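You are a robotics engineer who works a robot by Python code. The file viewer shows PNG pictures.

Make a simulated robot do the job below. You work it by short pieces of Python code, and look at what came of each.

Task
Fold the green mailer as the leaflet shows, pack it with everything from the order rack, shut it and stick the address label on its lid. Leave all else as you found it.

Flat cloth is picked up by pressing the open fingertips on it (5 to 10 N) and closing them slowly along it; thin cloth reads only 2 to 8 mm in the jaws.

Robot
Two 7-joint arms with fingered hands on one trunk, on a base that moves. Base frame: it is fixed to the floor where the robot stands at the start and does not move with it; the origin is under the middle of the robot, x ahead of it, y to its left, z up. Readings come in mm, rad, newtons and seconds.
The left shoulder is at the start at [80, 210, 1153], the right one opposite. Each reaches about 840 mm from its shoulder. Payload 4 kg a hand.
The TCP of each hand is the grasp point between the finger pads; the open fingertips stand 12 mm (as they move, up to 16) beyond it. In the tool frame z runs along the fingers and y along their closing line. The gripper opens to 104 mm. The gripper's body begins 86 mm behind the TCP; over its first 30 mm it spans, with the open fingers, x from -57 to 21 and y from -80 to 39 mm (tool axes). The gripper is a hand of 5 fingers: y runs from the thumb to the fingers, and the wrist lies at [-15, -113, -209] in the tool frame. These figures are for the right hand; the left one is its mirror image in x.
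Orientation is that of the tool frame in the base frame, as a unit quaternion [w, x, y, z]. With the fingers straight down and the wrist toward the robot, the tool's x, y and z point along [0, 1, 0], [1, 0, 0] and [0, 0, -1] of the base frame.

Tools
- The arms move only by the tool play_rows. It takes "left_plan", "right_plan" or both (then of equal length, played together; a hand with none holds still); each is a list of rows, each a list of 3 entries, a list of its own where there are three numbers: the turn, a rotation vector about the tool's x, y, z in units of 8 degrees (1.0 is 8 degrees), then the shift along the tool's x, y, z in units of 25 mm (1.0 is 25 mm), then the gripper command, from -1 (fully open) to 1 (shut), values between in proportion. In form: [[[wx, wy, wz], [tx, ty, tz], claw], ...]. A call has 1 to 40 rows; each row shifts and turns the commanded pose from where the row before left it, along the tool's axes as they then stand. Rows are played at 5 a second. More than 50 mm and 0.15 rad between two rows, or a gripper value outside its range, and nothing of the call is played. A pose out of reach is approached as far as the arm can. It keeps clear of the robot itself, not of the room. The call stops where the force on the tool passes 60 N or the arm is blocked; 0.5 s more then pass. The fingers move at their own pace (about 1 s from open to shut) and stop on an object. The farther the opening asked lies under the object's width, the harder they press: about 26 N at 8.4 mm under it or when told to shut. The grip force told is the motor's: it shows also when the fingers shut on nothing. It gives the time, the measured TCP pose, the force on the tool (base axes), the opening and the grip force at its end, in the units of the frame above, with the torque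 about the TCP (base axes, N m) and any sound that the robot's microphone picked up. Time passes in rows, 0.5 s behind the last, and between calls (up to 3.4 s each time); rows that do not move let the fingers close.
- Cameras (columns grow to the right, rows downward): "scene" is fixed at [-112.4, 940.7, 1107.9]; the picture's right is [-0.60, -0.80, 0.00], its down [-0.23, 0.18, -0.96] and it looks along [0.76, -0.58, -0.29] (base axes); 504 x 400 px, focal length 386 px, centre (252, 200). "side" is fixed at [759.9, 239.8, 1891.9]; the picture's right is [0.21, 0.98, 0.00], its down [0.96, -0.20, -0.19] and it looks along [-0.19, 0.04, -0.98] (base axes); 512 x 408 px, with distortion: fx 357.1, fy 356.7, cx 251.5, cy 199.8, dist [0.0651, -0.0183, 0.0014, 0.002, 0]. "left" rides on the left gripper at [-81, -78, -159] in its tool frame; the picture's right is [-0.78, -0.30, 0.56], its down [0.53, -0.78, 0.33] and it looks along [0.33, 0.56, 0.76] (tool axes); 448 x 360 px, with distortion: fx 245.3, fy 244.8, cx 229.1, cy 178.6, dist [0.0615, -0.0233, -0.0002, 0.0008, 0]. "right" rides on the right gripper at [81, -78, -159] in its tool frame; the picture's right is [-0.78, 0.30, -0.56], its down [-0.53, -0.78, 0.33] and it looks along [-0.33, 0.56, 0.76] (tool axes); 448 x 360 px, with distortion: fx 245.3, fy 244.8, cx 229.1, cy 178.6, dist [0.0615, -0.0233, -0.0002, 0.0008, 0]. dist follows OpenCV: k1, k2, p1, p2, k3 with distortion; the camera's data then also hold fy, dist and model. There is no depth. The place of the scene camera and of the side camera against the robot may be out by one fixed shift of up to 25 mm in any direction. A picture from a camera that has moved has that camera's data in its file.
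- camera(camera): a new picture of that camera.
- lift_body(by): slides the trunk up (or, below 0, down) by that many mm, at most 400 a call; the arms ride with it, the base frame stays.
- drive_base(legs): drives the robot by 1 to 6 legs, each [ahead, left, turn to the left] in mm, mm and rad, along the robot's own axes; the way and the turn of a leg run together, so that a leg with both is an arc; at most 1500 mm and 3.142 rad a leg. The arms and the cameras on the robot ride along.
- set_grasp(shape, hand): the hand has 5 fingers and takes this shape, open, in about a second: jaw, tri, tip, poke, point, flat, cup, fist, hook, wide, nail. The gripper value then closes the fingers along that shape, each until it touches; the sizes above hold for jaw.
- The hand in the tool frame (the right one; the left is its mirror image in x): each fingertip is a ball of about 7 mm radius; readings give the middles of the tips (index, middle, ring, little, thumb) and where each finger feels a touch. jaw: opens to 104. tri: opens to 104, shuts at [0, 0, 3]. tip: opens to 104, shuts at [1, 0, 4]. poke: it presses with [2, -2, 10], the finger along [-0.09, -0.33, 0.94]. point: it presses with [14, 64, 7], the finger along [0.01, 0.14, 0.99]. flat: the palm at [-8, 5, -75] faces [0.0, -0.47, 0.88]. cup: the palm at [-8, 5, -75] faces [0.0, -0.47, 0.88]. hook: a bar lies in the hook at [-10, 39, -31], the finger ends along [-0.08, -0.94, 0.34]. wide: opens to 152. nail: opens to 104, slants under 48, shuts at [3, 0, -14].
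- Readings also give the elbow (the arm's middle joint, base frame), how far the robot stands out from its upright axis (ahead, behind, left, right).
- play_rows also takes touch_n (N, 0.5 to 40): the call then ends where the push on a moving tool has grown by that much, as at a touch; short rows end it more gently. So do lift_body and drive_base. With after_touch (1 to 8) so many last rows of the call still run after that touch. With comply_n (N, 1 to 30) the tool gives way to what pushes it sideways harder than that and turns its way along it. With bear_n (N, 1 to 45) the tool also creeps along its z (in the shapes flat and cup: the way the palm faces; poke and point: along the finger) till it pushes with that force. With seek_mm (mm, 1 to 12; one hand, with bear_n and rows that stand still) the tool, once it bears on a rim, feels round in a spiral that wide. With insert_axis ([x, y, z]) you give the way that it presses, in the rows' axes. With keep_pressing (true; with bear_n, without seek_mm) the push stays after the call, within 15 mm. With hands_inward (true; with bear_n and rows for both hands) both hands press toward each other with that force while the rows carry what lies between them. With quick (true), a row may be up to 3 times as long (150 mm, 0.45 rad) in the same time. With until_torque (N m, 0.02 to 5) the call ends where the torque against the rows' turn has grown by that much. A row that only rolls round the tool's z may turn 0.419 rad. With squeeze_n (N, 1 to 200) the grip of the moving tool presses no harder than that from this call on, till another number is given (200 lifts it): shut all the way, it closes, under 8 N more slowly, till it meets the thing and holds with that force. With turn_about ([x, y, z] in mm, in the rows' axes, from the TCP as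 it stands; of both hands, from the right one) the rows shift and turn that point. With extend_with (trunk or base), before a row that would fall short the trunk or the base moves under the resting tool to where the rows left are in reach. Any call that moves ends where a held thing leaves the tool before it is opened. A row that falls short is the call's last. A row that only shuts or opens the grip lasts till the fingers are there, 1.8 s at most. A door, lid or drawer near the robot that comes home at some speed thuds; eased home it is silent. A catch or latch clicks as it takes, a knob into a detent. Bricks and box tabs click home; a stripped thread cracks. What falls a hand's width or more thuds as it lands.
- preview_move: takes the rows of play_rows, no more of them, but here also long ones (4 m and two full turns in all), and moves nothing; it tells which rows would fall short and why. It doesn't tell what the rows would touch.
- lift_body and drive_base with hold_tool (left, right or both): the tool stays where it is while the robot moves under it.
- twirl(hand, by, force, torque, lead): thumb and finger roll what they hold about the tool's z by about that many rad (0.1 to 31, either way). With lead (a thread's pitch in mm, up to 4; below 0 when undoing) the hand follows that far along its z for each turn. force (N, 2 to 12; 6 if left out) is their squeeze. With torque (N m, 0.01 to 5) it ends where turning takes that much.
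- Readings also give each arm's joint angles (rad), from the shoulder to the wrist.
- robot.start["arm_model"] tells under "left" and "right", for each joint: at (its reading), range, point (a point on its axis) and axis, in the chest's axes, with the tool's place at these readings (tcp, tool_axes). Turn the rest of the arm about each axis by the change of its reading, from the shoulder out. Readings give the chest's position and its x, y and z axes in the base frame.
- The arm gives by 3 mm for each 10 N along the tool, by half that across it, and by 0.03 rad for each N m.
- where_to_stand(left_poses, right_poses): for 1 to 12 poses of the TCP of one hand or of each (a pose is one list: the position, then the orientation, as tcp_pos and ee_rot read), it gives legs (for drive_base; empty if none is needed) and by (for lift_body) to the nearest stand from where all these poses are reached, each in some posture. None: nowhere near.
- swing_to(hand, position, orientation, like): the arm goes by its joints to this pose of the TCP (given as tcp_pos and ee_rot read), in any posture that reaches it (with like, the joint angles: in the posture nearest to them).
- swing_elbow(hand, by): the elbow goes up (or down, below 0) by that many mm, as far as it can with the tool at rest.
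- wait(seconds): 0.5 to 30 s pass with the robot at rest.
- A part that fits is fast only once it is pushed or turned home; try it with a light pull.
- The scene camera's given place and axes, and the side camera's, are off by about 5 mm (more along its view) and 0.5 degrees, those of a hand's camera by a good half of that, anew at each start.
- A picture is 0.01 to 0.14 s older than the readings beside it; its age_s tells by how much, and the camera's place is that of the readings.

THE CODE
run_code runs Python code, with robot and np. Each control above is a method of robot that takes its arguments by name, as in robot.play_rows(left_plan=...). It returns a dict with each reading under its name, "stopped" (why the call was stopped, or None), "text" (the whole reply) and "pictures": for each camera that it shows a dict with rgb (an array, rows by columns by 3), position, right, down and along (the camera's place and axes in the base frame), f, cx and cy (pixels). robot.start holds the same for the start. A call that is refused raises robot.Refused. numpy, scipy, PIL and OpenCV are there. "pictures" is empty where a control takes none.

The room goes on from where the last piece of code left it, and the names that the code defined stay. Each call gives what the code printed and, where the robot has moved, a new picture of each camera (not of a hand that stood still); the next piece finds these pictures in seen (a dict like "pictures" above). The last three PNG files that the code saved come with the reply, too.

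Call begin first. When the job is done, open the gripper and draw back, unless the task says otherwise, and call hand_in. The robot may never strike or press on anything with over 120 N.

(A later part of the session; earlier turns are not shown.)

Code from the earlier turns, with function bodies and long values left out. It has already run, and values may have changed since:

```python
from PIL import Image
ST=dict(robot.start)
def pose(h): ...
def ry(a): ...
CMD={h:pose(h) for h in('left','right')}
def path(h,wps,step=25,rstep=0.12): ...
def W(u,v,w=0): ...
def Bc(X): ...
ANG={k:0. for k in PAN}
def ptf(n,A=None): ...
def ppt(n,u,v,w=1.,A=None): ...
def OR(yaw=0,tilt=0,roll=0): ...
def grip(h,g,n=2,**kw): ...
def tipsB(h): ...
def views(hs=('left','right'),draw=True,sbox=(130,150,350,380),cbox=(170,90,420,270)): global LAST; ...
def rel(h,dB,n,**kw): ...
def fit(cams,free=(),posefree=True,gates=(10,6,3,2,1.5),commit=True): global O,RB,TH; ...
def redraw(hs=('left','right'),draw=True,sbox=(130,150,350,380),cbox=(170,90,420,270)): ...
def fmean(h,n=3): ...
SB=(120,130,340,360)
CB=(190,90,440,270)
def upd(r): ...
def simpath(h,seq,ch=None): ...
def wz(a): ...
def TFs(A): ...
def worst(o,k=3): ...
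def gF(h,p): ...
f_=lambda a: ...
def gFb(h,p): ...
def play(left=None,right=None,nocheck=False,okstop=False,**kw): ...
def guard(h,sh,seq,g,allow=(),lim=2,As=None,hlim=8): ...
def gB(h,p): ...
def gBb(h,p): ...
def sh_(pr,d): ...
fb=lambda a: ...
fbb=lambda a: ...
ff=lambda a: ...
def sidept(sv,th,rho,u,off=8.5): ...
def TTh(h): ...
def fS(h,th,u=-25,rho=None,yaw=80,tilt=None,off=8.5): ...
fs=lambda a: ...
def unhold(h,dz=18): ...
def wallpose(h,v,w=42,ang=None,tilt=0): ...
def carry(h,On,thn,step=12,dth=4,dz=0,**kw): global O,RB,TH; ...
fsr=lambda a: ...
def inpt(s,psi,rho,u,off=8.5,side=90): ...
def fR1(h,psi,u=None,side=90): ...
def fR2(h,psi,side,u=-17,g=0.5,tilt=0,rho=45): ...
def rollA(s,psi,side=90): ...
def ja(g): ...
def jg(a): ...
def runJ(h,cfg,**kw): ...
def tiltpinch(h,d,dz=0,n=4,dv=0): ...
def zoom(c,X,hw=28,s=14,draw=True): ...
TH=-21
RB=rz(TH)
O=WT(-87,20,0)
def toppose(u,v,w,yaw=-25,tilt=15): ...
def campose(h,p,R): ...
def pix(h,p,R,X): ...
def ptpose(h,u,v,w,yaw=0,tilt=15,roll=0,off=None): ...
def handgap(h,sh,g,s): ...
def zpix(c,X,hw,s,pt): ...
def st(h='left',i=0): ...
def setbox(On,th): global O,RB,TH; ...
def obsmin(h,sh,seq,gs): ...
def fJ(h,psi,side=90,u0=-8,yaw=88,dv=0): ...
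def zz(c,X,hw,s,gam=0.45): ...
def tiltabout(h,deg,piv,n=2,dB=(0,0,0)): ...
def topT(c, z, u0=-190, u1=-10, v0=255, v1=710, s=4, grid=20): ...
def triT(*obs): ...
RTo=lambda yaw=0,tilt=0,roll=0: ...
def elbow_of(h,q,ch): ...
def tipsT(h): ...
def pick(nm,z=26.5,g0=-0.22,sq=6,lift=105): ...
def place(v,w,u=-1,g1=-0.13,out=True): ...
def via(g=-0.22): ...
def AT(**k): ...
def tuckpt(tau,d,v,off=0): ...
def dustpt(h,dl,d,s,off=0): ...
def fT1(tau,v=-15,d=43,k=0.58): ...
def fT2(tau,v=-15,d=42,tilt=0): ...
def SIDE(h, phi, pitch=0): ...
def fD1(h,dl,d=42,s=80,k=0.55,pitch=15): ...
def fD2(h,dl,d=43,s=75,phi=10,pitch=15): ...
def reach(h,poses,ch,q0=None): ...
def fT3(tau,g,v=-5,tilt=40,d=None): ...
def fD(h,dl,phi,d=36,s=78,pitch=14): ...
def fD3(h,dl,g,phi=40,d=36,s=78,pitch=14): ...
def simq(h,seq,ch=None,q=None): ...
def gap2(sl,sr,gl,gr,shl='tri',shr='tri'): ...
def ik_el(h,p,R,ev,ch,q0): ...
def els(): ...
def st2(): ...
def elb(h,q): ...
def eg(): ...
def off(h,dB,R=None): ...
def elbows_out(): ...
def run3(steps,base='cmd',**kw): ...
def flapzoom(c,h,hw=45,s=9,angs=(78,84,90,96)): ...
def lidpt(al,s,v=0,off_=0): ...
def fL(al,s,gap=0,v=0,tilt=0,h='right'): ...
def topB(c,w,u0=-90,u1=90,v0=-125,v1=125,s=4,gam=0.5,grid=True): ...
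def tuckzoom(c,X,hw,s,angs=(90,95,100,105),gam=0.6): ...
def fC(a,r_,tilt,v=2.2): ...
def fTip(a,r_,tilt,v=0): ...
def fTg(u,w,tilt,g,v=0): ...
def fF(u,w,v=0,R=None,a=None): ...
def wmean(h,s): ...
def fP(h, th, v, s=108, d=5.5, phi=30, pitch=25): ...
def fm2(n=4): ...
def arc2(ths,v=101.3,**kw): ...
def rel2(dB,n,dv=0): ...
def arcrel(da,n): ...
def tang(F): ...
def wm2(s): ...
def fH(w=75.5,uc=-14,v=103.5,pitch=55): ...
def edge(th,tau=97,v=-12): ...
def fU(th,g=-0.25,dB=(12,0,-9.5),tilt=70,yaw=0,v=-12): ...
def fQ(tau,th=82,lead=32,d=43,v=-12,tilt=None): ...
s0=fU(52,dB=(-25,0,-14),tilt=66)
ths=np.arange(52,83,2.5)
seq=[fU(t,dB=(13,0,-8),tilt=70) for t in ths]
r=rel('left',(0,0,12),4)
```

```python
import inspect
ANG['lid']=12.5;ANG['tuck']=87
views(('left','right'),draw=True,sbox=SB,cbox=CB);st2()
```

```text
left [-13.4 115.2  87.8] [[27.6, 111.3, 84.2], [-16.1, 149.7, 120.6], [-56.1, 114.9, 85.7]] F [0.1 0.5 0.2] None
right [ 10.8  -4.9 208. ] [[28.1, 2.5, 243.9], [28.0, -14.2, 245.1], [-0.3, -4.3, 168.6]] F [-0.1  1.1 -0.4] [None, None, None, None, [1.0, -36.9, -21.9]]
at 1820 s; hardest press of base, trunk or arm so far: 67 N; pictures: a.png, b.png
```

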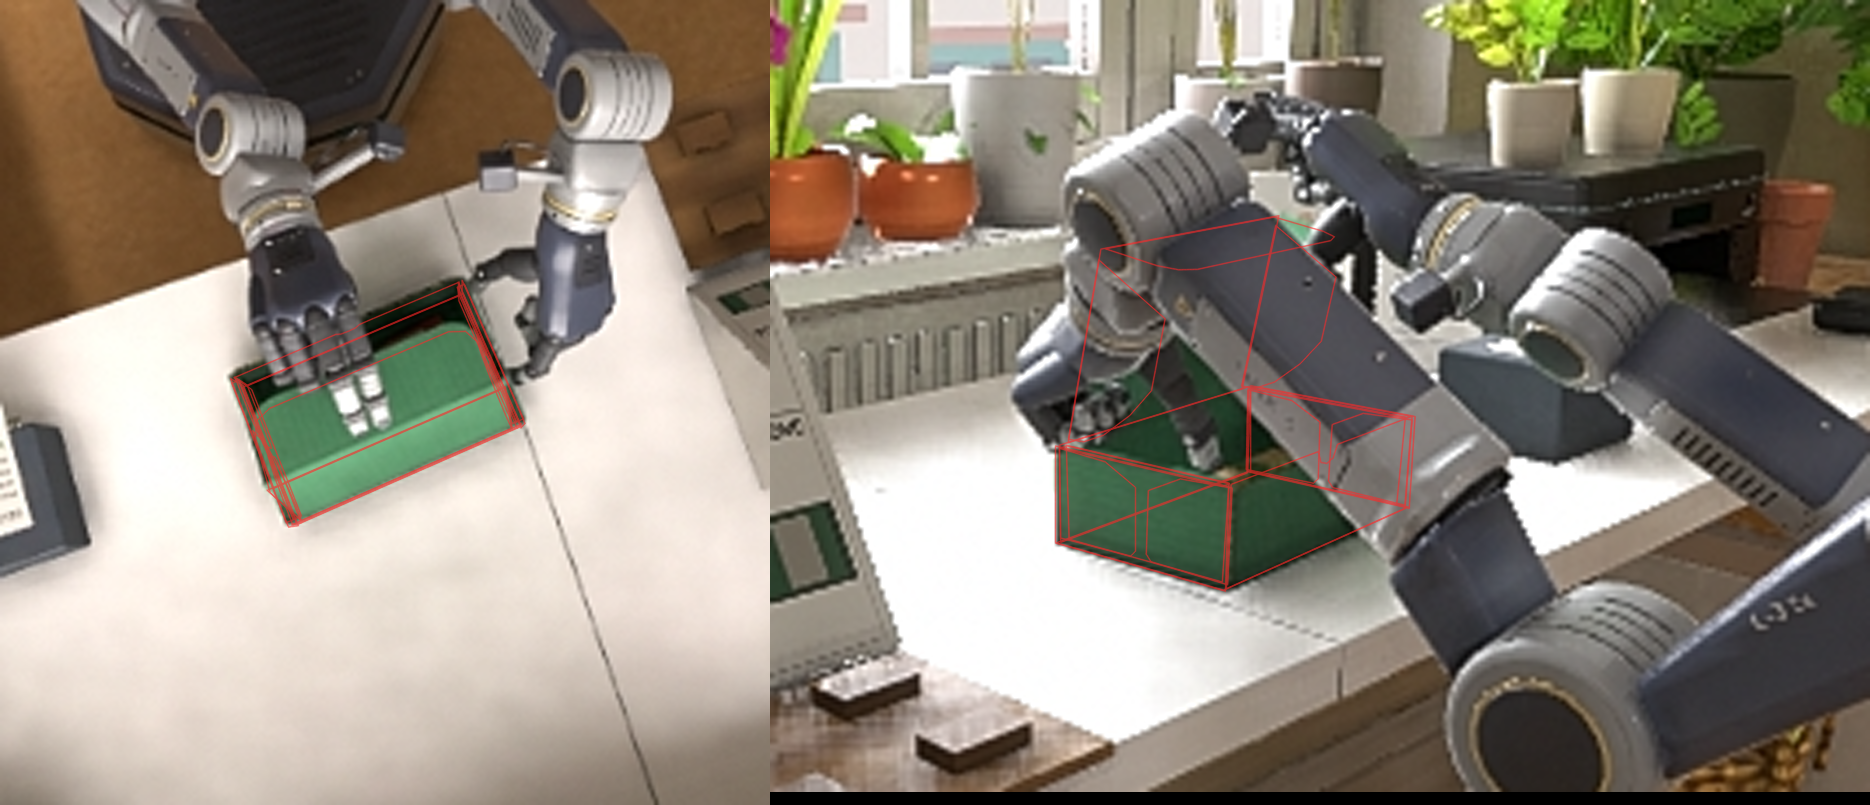

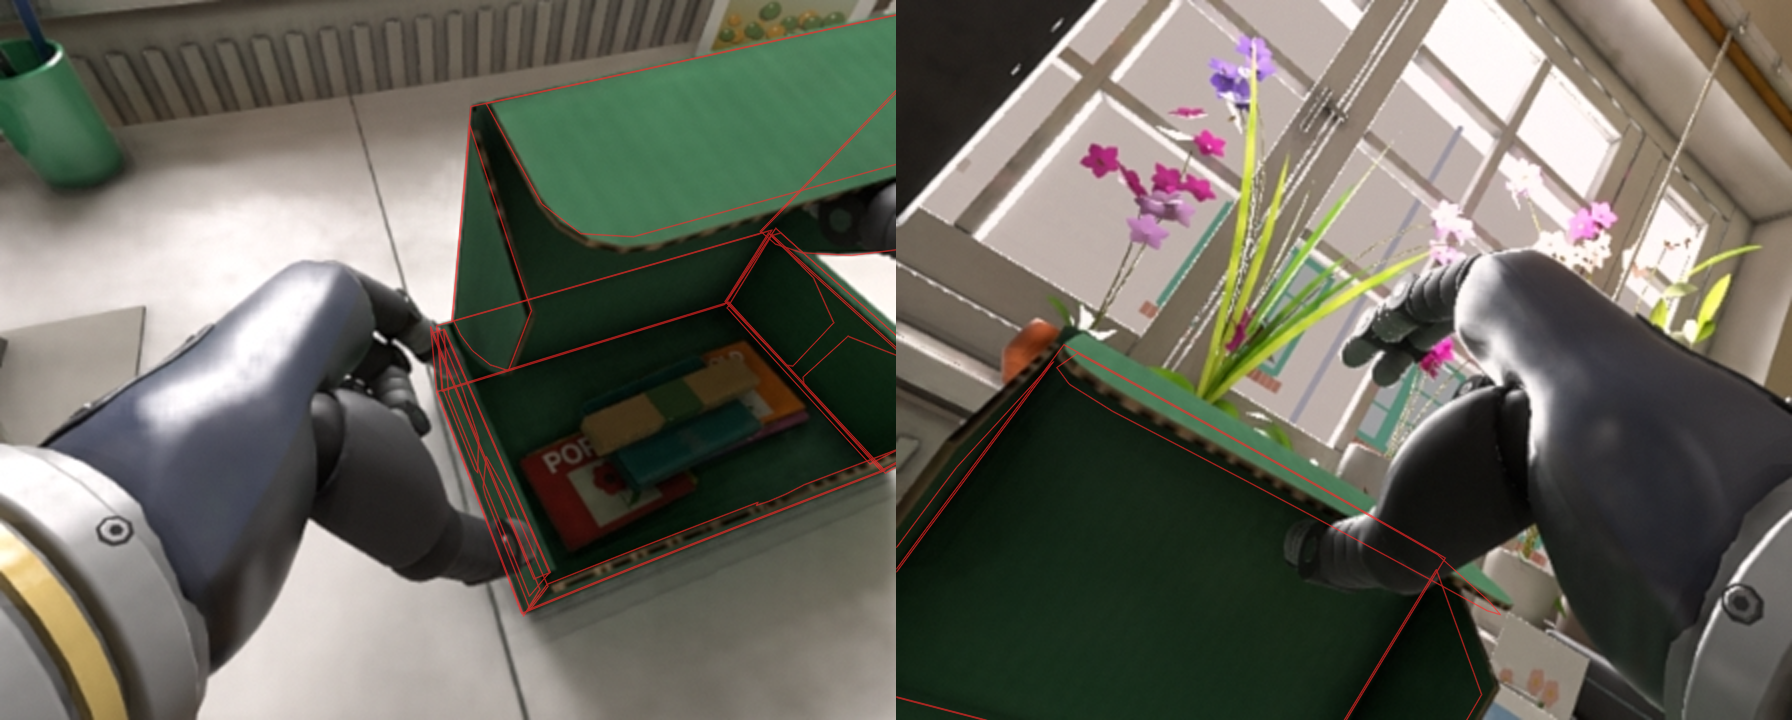

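```python
ANG['tuck']=86
gL=0.4
seq=path('left',[fH(w=86,uc=-33,v=103,pitch=58)],step=8)
gs=list(np.linspace(-0.3,gL,len(seq)))
guard('left','tip',seq,gs,lim=1)
print(len(seq),simpath('left',seq)[:3])
play(left=seq,gl=gs);grip('left',gL,2);st2()
```

```text
clear left {}
  hands (50.0, 'cam', 'cam', 2)
3 (np.float64(-1.5200376112361362), np.float64(0.4572630945745384), np.float64(0.17256019623696978))
t=1821.5 stop=None
 left p=[613.3, 295.1, 824.2] F=[0.1, 0.3, -0.1] T=[0.01, 0.0, -0.01] w=32.9 ff=4.4
  right_touch: [None, None, None, None, [-0.3, -36.5, -22.4]]
  left joints allow a turn about the tool's z of: [1.745, -1.745]
  hardest press of base, trunk or arm so far: 67 N
  stops so far: 6, the hardest at 64 N
  err left [-2.19  0.32  0.92] [ 0.02 -0.21  0.24]
left [-35.  105.5  90. ] [[-12.5, 103.4, 87.0], [-39.3, 138.2, 124.5], [-58.0, 103.7, 87.0]] F [0.4 1.  1. ] None
right [ 11.   -4.9 208.1] [[28.3, 2.4, 244.1], [28.2, -14.2, 245.2], [0.4, -4.7, 169.9]] F [ 0.1  0.3 -1. ] [None, None, None, None, [-0.1, -37.2, -22.4]]
at 1822 s; hardest press of base, trunk or arm so far: 67 N; pictures: scene, left, side
```

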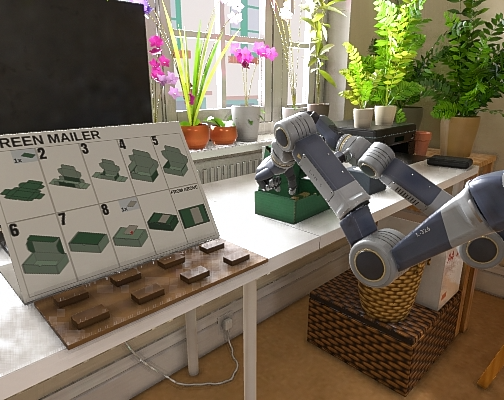

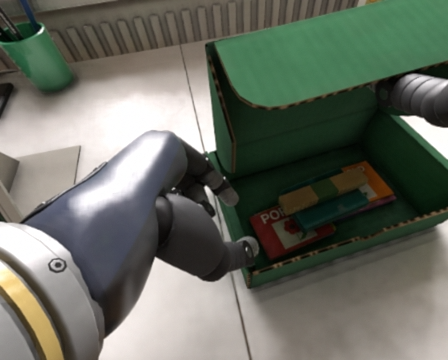

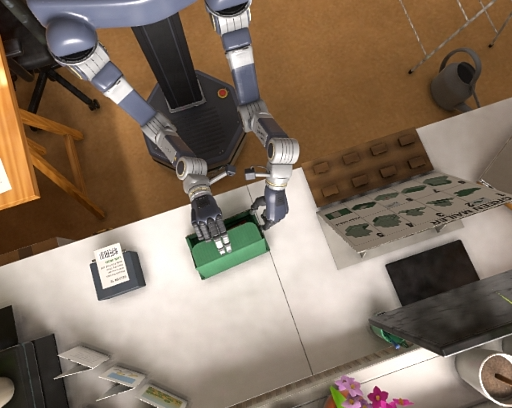

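```python
play(left=path('left',[off('left',[1,-2,-9])],step=5))
st2()
for k in range(8):
    rel('left',[0,0,-1.5],1)
    F=wmean('left',0.5);t=tipsB('left')[[0,4]].round(1);print(k,F,t.tolist(),ST.get('left_touch'))
    if F[2]>3.5: break
```

```text
t=1823.1 stop=None
 left p=[615.0, 292.9, 815.6] F=[0.1, -0.1, 2.7] T=[-0.02, 0.12, -0.04] w=32.7 ff=0.1
  left_touch: [None, None, None, None, [4.2, -25.6, 11.0]]
  right_touch: [None, None, None, None, [0.4, -37.4, -22.3]]
  left joints allow a turn about the tool's z of: [1.745, -1.745]
  hardest press of base, trunk or arm so far: 67 N
  stops so far: 6, the hardest at 64 N
  err left [ 0.22 -0.44  0.2 ] [0. 0. 0.]
left [-33.9 103.1  81.2] [[-11.3, 100.9, 78.2], [-38.2, 135.7, 115.7], [-58.4, 100.6, 79.6]] F [ 0.1 -0.1  2.7] [None, None, None, None, [4.2, -25.6, 11.0]]
right [ 10.8  -4.9 208.4] [[28.1, 2.4, 244.4], [28.0, -14.2, 245.5], [0.2, -4.6, 170.2]] F [ 0.1  0.7 -0.7] [None, None, None, None, [0.4, -37.4, -22.3]]
0 [-0.71  1.77  6.06] [[-10.2, 102.0, 77.9], [-55.5, 101.2, 78.1]] [None, None, None, None, [5.0, -26.3, 12.3]]
at 1824 s; hardest press of base, trunk or arm so far: 67 N; pictures: scene, left, side
```

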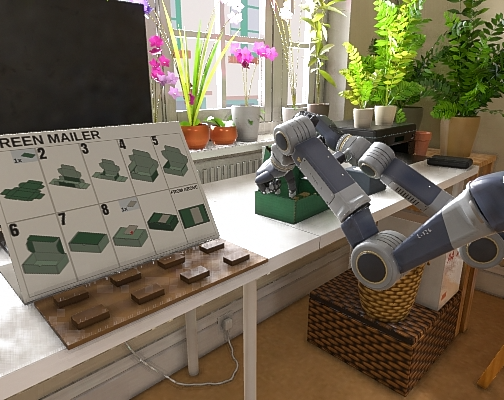

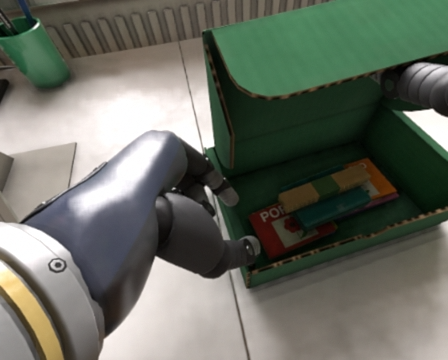

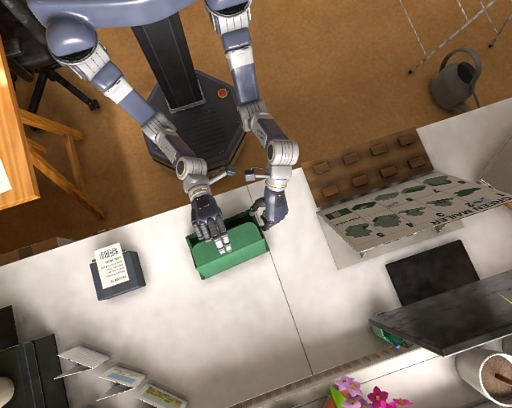

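```python
p0,R0=pose('right')
pq,Rq=fQ(86,78.5,d=42,v=-5,tilt=70);print(Bc(pq))
th0=p0+R0@[0,-ja(-0.25),3.2]; gE=0.8; th1=pq+Rq@[0,-ja(gE),3.2]
print(Bc(th0),Bc(th1))
n=7;gs=list(np.linspace(-0.25,gE,n+1)[1:]);seq=[]
for k,g in enumerate(gs):
    a=(k+1)/n;t=th0*(1-a)+th1*a;seq.append((t-Rq@[0,-ja(g),3.2],Rq))
play(right=seq,gr=gs);st2()
views(('left','right'),draw=True,sbox=SB,cbox=CB)
```

```text
[ -3.97  -5.   186.14]
[  0.1   -4.47 169.82] [ -5.24  -5.   173.3 ]
t=1826.2 stop=None
 right p=[665.8, 191.8, 923.4] F=[-0.6, -1.6, 3.3] T=[0.05, -0.13, 0.03] w=12.8 ff=19.4
  left_touch: [None, None, None, None, [6.1, -25.2, 10.7]]
  right_touch: [[8.1, 7.6, 4.0], [-6.9, 7.6, 7.2], None, None, [1.0, 1.1, -1.9]]
  right joints allow a turn about the tool's z of: [3.142, -2.793]
  hardest press of base, trunk or arm so far: 67 N
  stops so far: 6, the hardest at 64 N
  err right [ 0.18 -1.07  2.86] [ 0.24 -0.83 -0.28]
left [-33.5 103.4  82.6] [[-11.0, 101.3, 79.5], [-37.8, 136.2, 117.0], [-56.6, 101.8, 80.2]] F [-0.8 -0.5  5.1] [None, None, None, None, [6.1, -25.2, 10.7]]
right [ -4.   -6.1 189. ] [[1.5, 1.6, 199.0], [1.6, -14.4, 198.8], [-6.4, -5.2, 186.0]] F [-0.9 -1.5  3.3] [[8.1, 7.6, 4.0], [-6.9, 7.6, 7.2], None, None, [1.0, 1.1, -1.9]]
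at 1826 s; hardest press of base, trunk or arm so far: 67 N; pictures: scene, right, side, a.png, b.png
```

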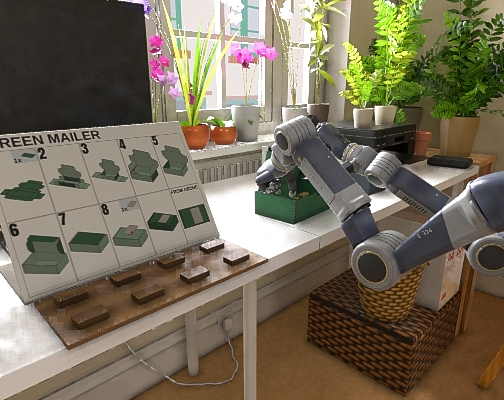

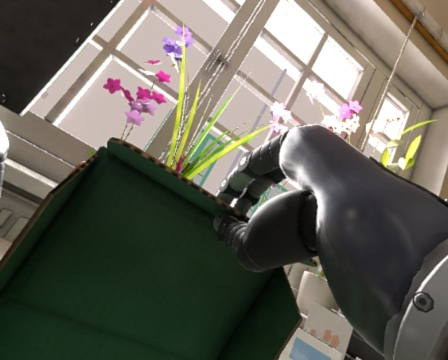

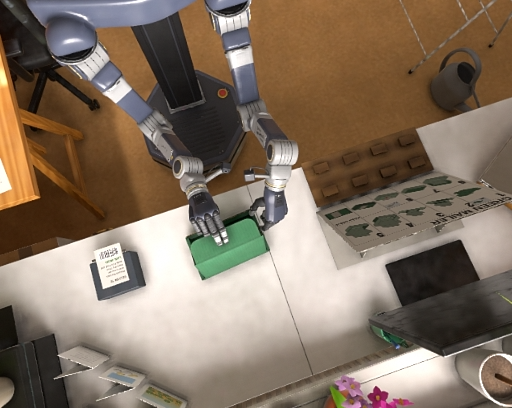

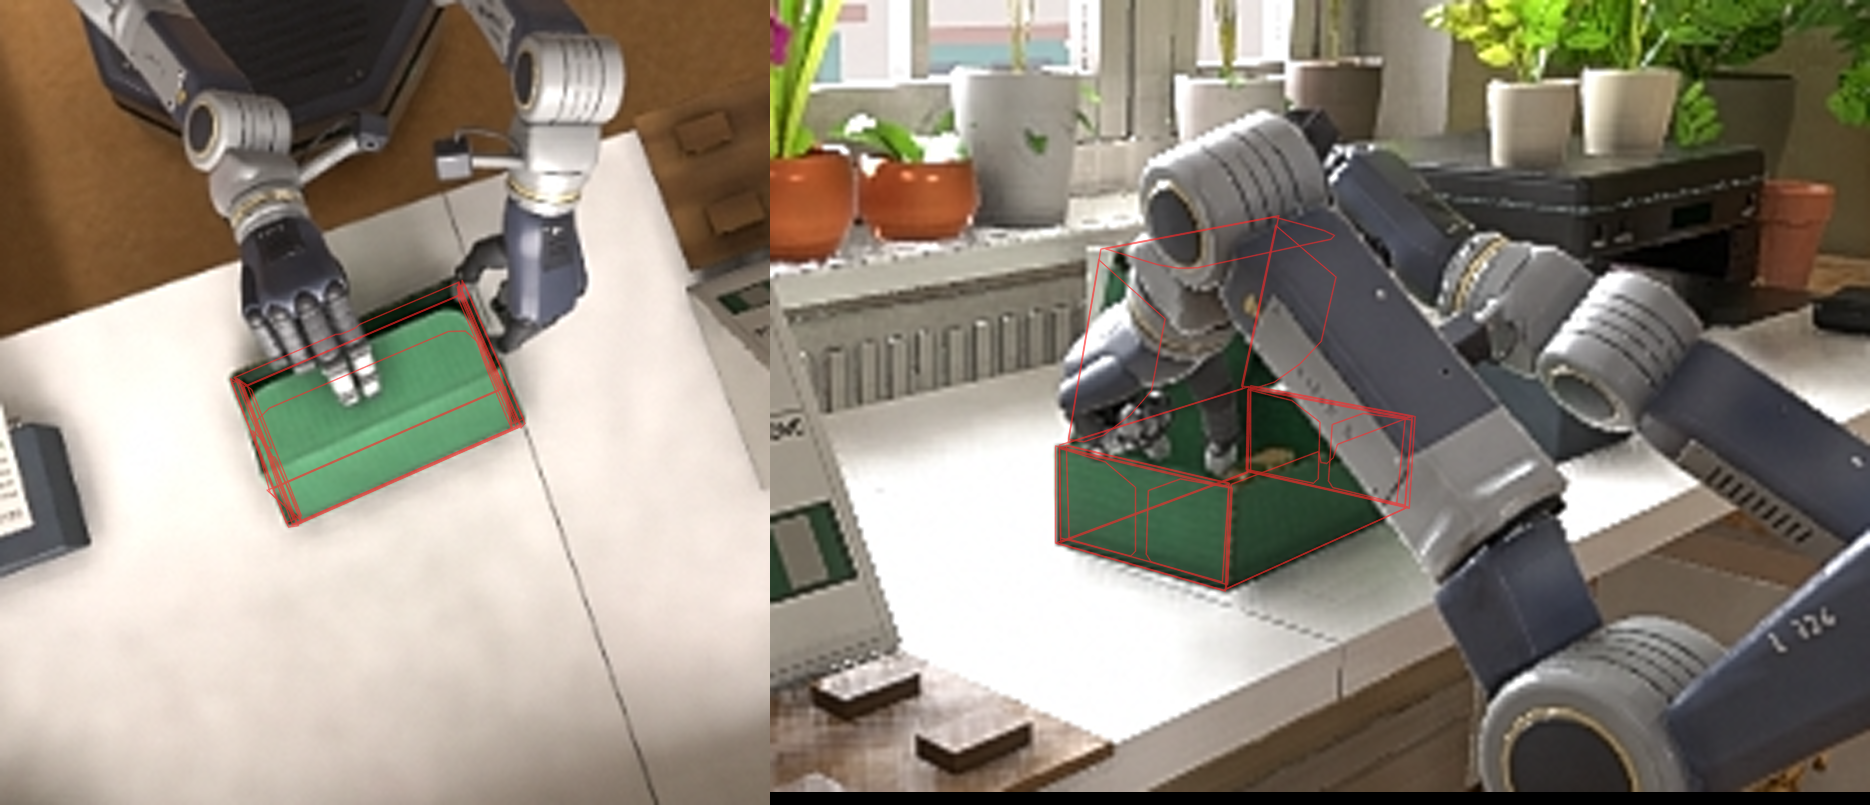

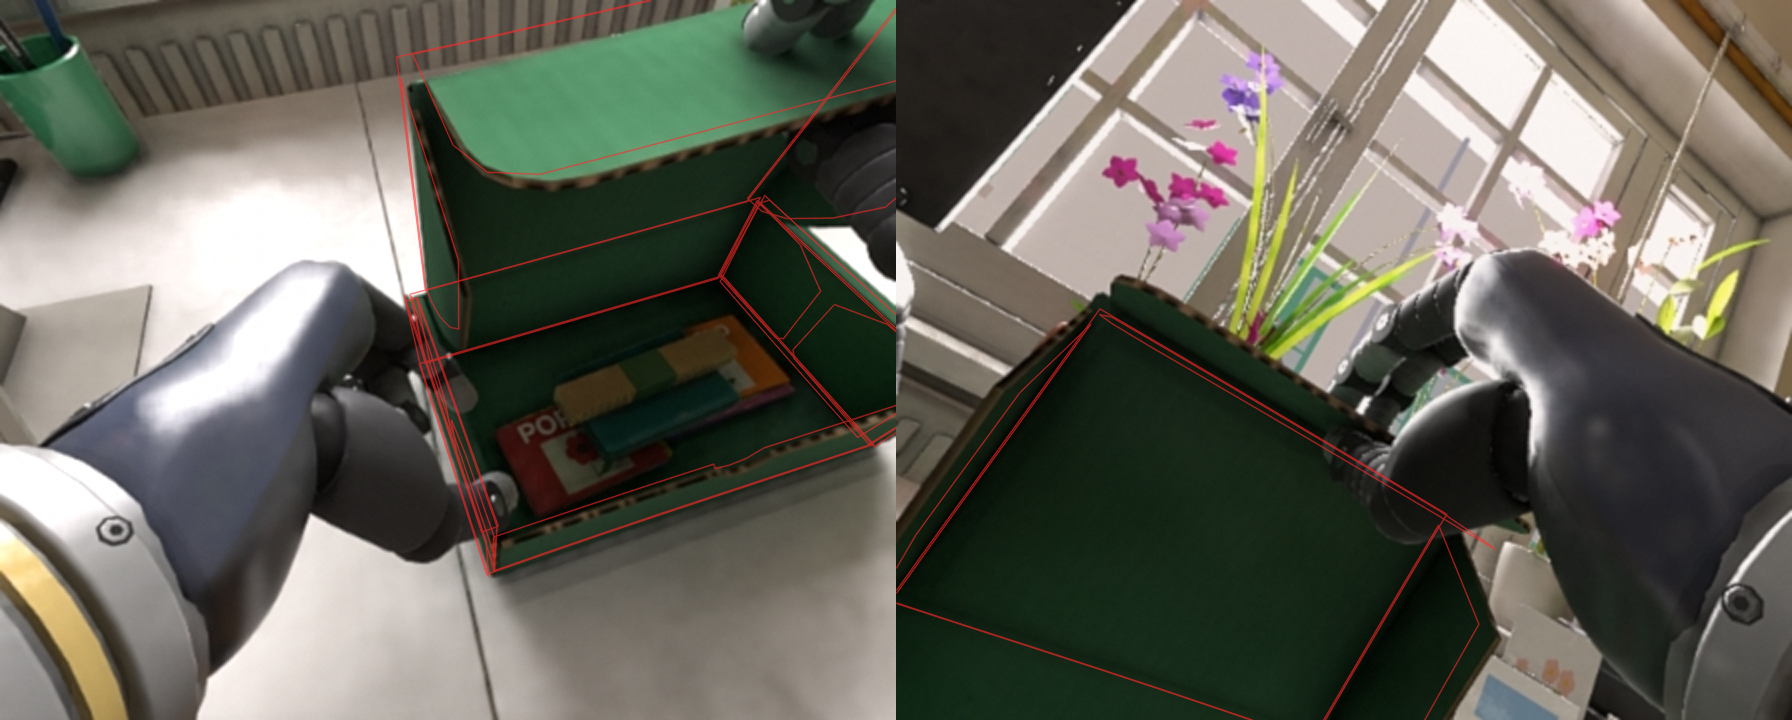

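```python
ANG['lid']=20;ANG['tuck']=68
fit(list(LAST.values()),('lid','tuck'),gates=(6,3,2,1.5));redraw(sbox=SB,cbox=CB)
def pinchloc():
    t=tipsB('right');c=(t[4]+(t[0]+t[1])/2)/2
    R,tt=ptf('tuck',ANG);q=R.T@(c-tt);return c.round(1),(q-[257.7,0,1.4]).round(1)
print(pinchloc(),wmean('right',1))
```

```text
fit [668.03 198.29  11.52] {'lid': 17.2, 'tuck': 71.1} rms 0.62 [304, 257, 327, 19]
(array([ -1.9,  -5.6, 192.5]), array([32.7, -5.6, -3.1])) [-0.96 -1.02  2.14]
at 1827 s; hardest press of base, trunk or arm so far: 67 N; pictures: scene, side, a.png, b.png
```

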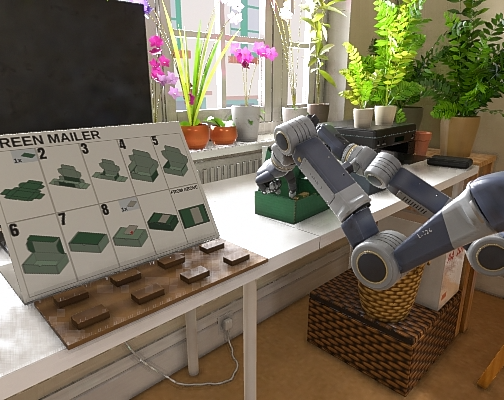

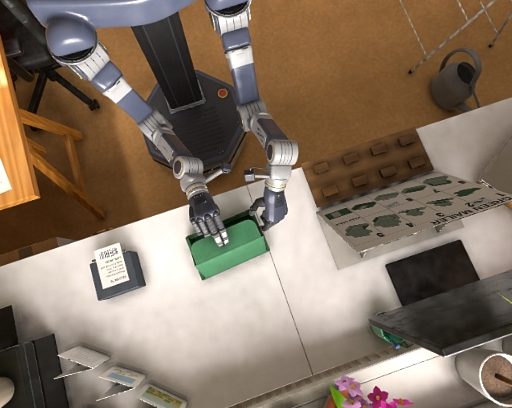

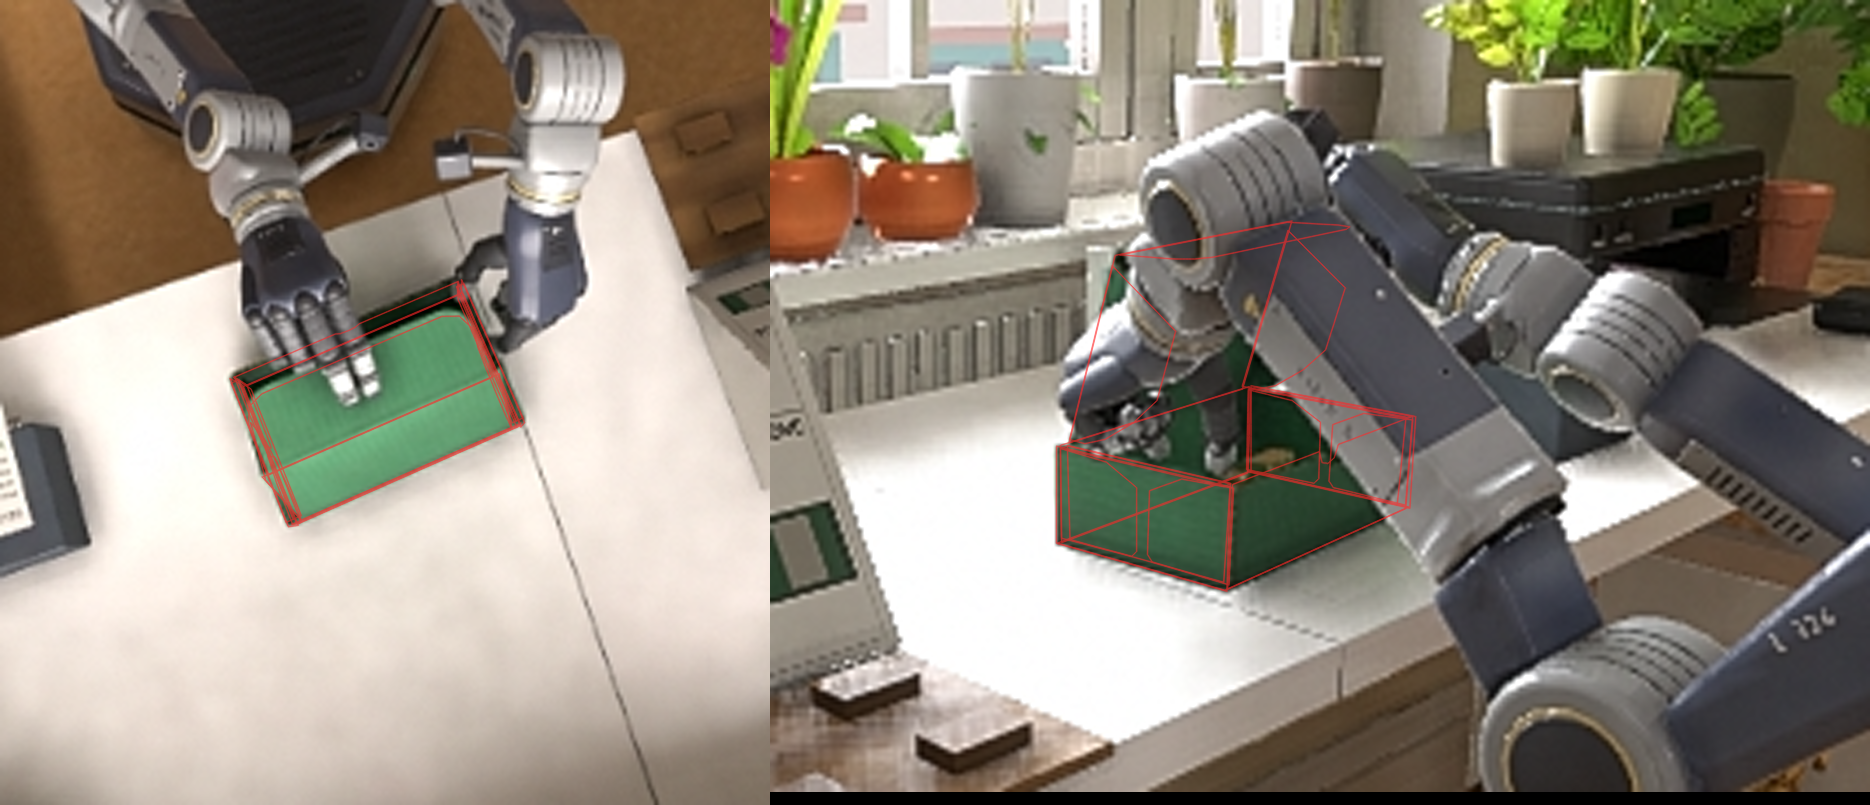

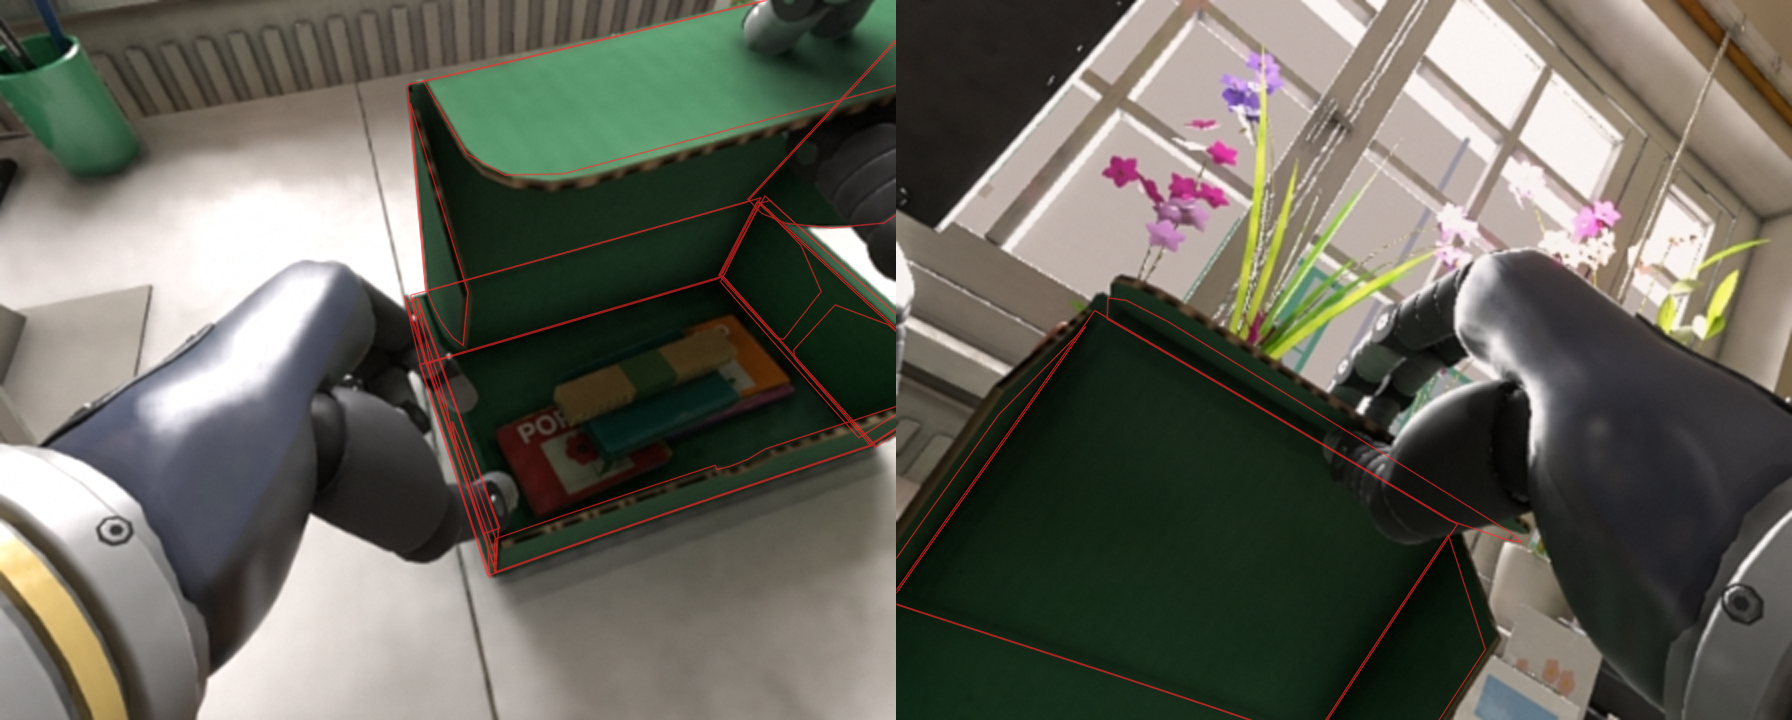

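```python
r=upd(robot.wait(seconds=2));print(r['text'])
```

```text
t: 1829.2
left_tcp_pos: [615.7, 293.5, 817.4]
left_ee_rot: [0.216, 0.607, 0.744, -0.175]
left_force: [-0.4, -0.5, 6.6]
left_mean force: [-0.43, 0.4, 6.32]
left_torque: [-0.04, 0.2, -0.01]
left_width: 30.1
left_finger_force: 0.2
left_shape: tip
left_fingertips: [[-0.2, 22.5, 3.8], [9.4, -4.1, -46.6], [24.9, -7.3, -56.7], [36.9, -8.2, -62.2], [-0.2, -22.7, 2.6]]
left_touch: [-, -, -, -, [5.3, -26.8, 11.8]]
left_joint angles: [-0.024, 0.925, 0.037, 1.354, 0.365, -1.532, 0.389]
left_elbow: [264.4, 357.9, 776.2]
right_tcp_pos: [665.6, 193.2, 919.4]
right_ee_rot: [0.365, 0.519, 0.632, 0.446]
right_force: [0.0, 0.9, 0.5]
right_mean force: [-0.46, -0.89, 1.32]
right_torque: [-0.01, -0.05, 0.02]
right_width: 11.2
right_finger_force: 2.1
right_shape: tri
right_fingertips: [[9.3, 12.9, 5.1], [-10.3, 11.8, 2.7], [-25.1, -7.3, -58.8], [-36.5, -8.6, -64.9], [1.1, -11.4, 2.0]]
right_touch: [-, [-10.2, 6.3, 6.0], -, -, [0.8, -12.9, -21.8]]
right_joint angles: [-0.588, 0.625, 0.236, 1.485, -1.021, -0.312, 0.764]
right_elbow: [206.6, 26.7, 718.6]
trunk travel left (down, up): [-348.0, 492.0]
robot x, y, heading: [-17.1, 116.4, 0.128]
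stands out: [702.0, 270.0, 277.0, 299.0]
chest position: [-13.1, 118.8, 973.3]
chest axes: [[0.9921, 0.1256, -0.002], [-0.1256, 0.9921, -0.0004], [0.0019, 0.0006, 1.0]]
hardest press of base, trunk or arm so far: 67 N
stops so far: 6, the hardest at 64 N
at 1829 s; hardest press of base, trunk or arm so far: 67 N; pictures: scene, side
```

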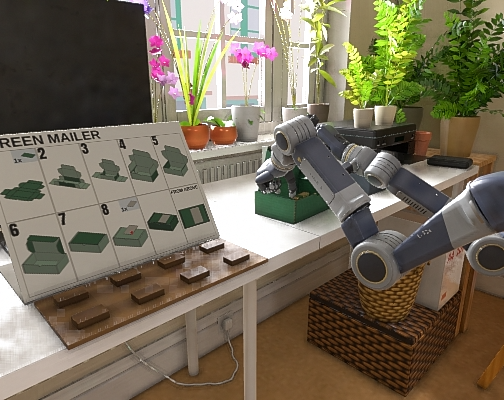

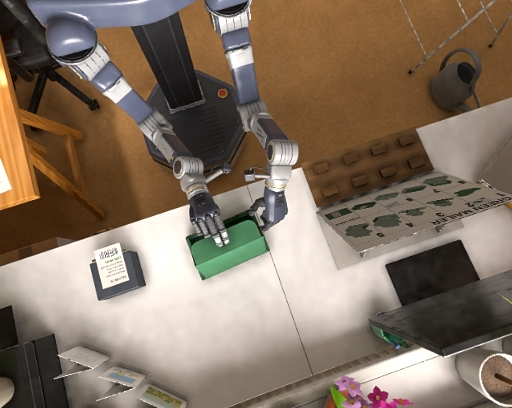

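```python
r=grip('right',1,5,squeeze_n=20);r=upd(robot.wait(seconds=1))
def rr(): print(ST['t'],'w',ST['right_width'],'ff',ST['right_finger_force'],'F',(np.array(ST['right_mean force'])@RB).round(2),'T',(np.array(ST['right_torque'])@RB).round(3),'FL',(np.array(ST['left_mean force'])@RB).round(2),ST.get('right_touch'))
rr();st2()
views(draw=False,sbox=SB,cbox=CB);fit(list(LAST.values()),('lid','tuck'),gates=(6,3,2,1.5));redraw(sbox=SB,cbox=CB);print(pinchloc())
```

```text
1831.7 w 8.0 ff 19.7 F [-0.97 -0.66  3.61] T [-0.02 -0.18 -0.09] FL [-0.5   0.49  5.97] [[8.9, 5.7, 5.5], [-3.7, 6.4, 9.4], None, None, [2.1, 0.5, -0.8]]
left [-32.3 103.2  82.3] [[-9.8, 101.1, 79.2], [-36.5, 136.1, 116.7], [-56.2, 102.1, 80.6]] F [0.1 0.1 4.5] [None, None, None, None, [6.3, -25.2, 11.1]]
right [ -3.6  -5.9 189.9] [[2.4, 2.7, 197.7], [2.6, -13.8, 198.5], [-4.5, -3.9, 184.6]] F [-1.5 -1.4  4.4] [[8.9, 5.7, 5.5], [-3.7, 6.4, 9.4], None, None, [2.1, 0.5, -0.8]]
fit [667.9  199.25  11.75] {'lid': 16.4, 'tuck': 68.9} rms 0.59 [300, 257, 278, 28]
(array([ -1.1,  -5.7, 191.4]), array([33.6, -5.7,  0.4]))
at 1832 s; hardest press of base, trunk or arm so far: 67 N; pictures: scene, right, left, side, a.png, b.png
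```

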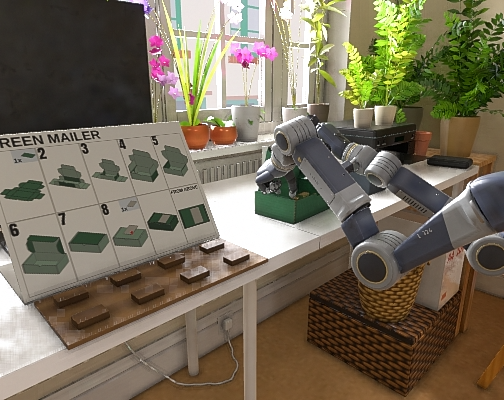

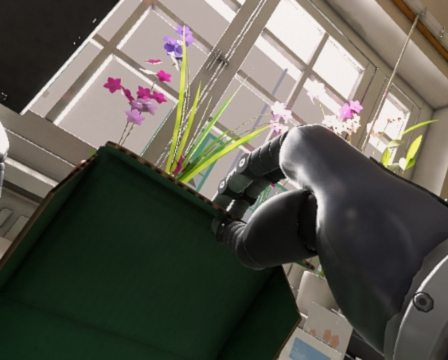

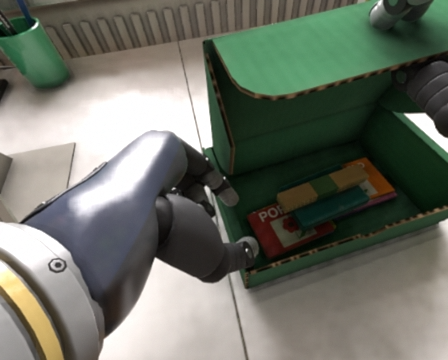

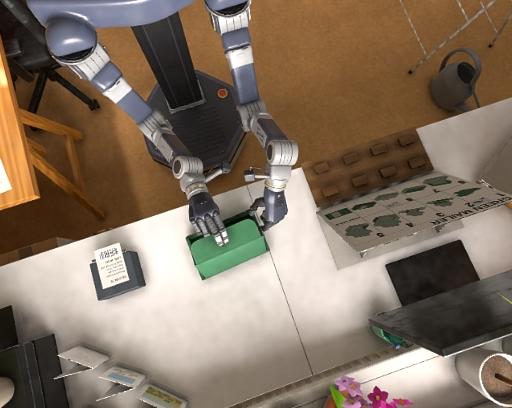

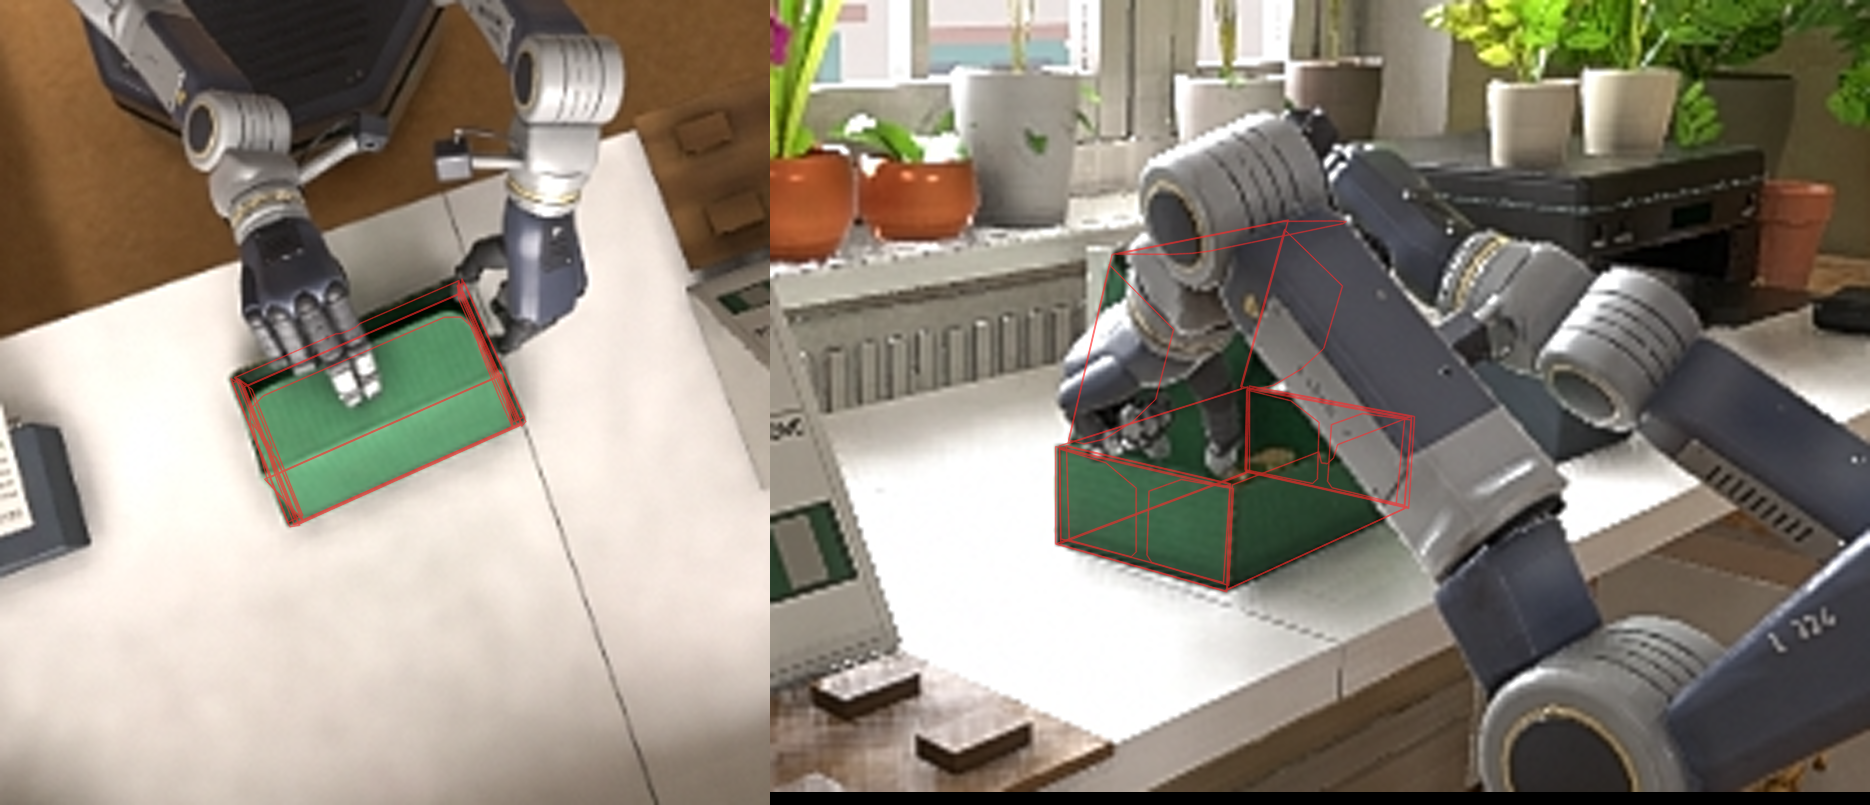

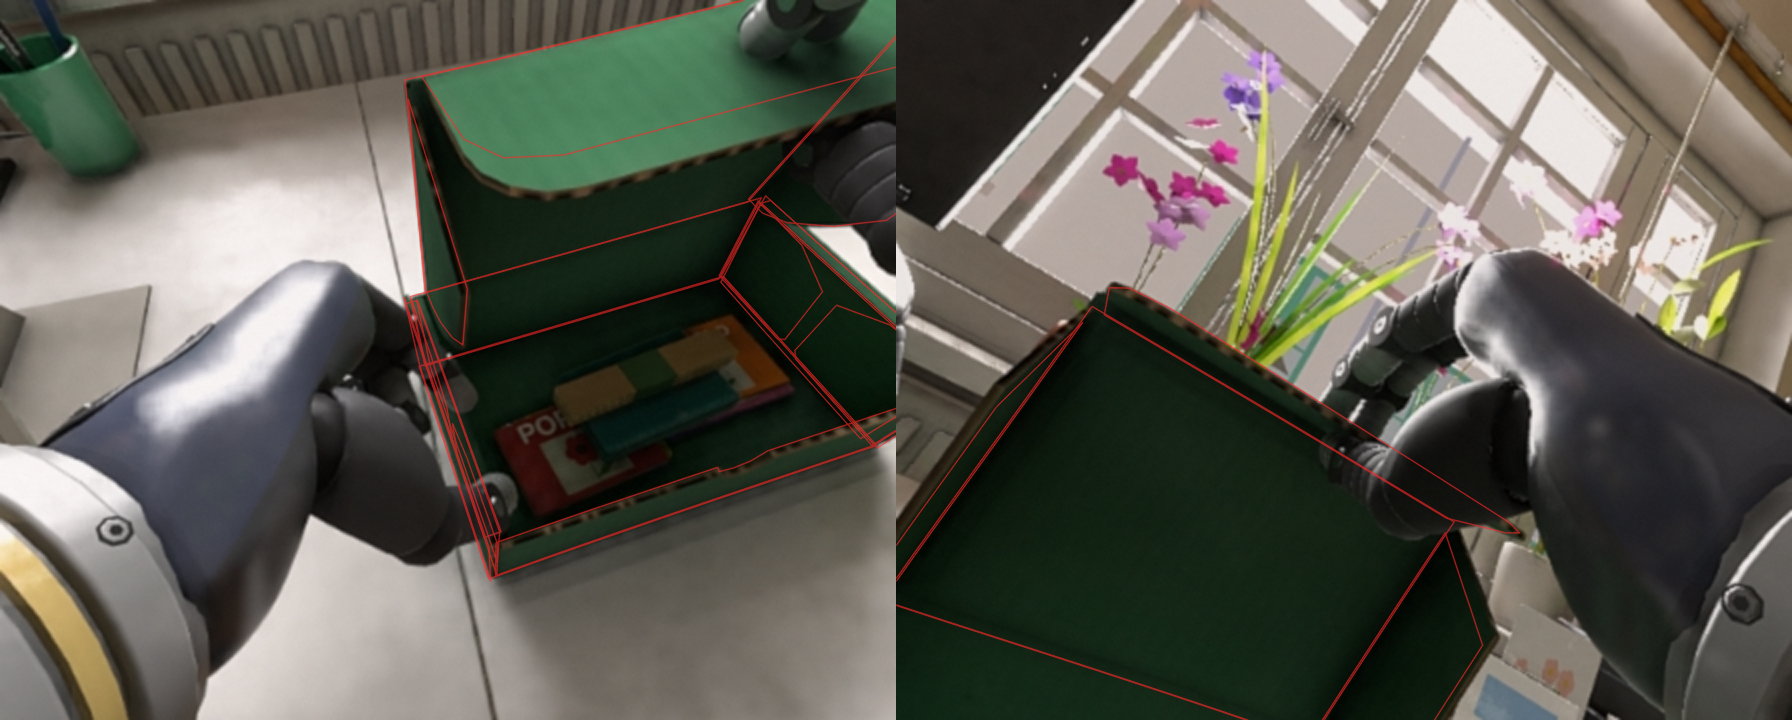

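```python
def rotabout(p,R,cB,deg):
    c=W(*cB);Rr=RB@ry(deg)@RB.T;return (c+Rr@(p-c),Rr@R)
ANG['tuck']=71
cr=ppt('tuck',257.7,0,1.4);print(cr,CMD.keys() if hasattr(CMD,'keys') else CMD)
p,R=pose('right')
q=rotabout(p,R,cr,15);print(Bc(p),Bc(q[0]),(RB.T@q[1][:,2]).round(2))
```

```text
[ 32.38   0.   188.39] dict_keys(['left', 'right'])
[ -3.67  -6.84 189.9 ] [ -2.05  -6.84 199.18] [ 0.82 -0.01 -0.57]
at 1832 s; hardest press of base, trunk or arm so far: 67 N; pictures: none, as the robot has not moved
```

```python
P0=pose('right')
seq=[rotabout(*P0,cr,a) for a in (3,6,9,12,15)]
guard('right','tri',seq,1,allow=('tuck',),As=[AT(tuck=71-a) for a in (3,6,9,12,15)])
play(right=seq,quiet=True);upd(robot.wait(seconds=1));rr();st2()
ANG['tuck']=58
views(draw=False,sbox=SB,cbox=CB);fit(list(LAST.values()),('lid','tuck'),gates=(6,3,2,1.5));redraw(sbox=SB,cbox=CB);print(pinchloc())
```

```text
clear right {('tip0', 'tuck'): (-3.5, 0), ('tip1', 'tuck'): (-3.5, 0), ('thumb', 'tuck'): (1.6, 0), ('thumbtip', 'tuck'): (-0.1, 0)}
  hands (36.3, 'cam', 'cam', 4)
1833.9 w 8.2 ff 19.9 F [-0.5  -0.84  3.76] T [-0.01 -0.17  0.01] FL [-0.1   0.51  5.67] [[8.4, 5.5, 5.6], [-4.0, 5.9, 8.7], None, None, [0.5, -1.7, -1.1]]
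left [-31.7 102.1  82.1] [[-9.2, 99.9, 79.0], [-35.8, 135.0, 116.5], [-55.5, 100.9, 79.7]] F [-0.1  0.3  6.3] [None, None, None, None, [5.4, -25.7, 10.8]]
right [ -3.3  -6.6 197.5] [[4.5, 2.0, 203.5], [4.6, -14.7, 204.2], [-5.7, -5.6, 191.9]] F [-0.5 -1.1  2.9] [[8.4, 5.5, 5.6], [-4.0, 5.9, 8.7], None, None, [0.5, -1.7, -1.1]]
fit [667.61 199.3   11.56] {'lid': 16.0, 'tuck': 57.4} rms 0.58 [311, 257, 318, 21]
(array([ -0.3,  -6.1, 197.8]), array([34.6, -6.1,  1.3]))
at 1834 s; hardest press of base, trunk or arm so far: 67 N; pictures: scene, right, side, a.png, b.png
```

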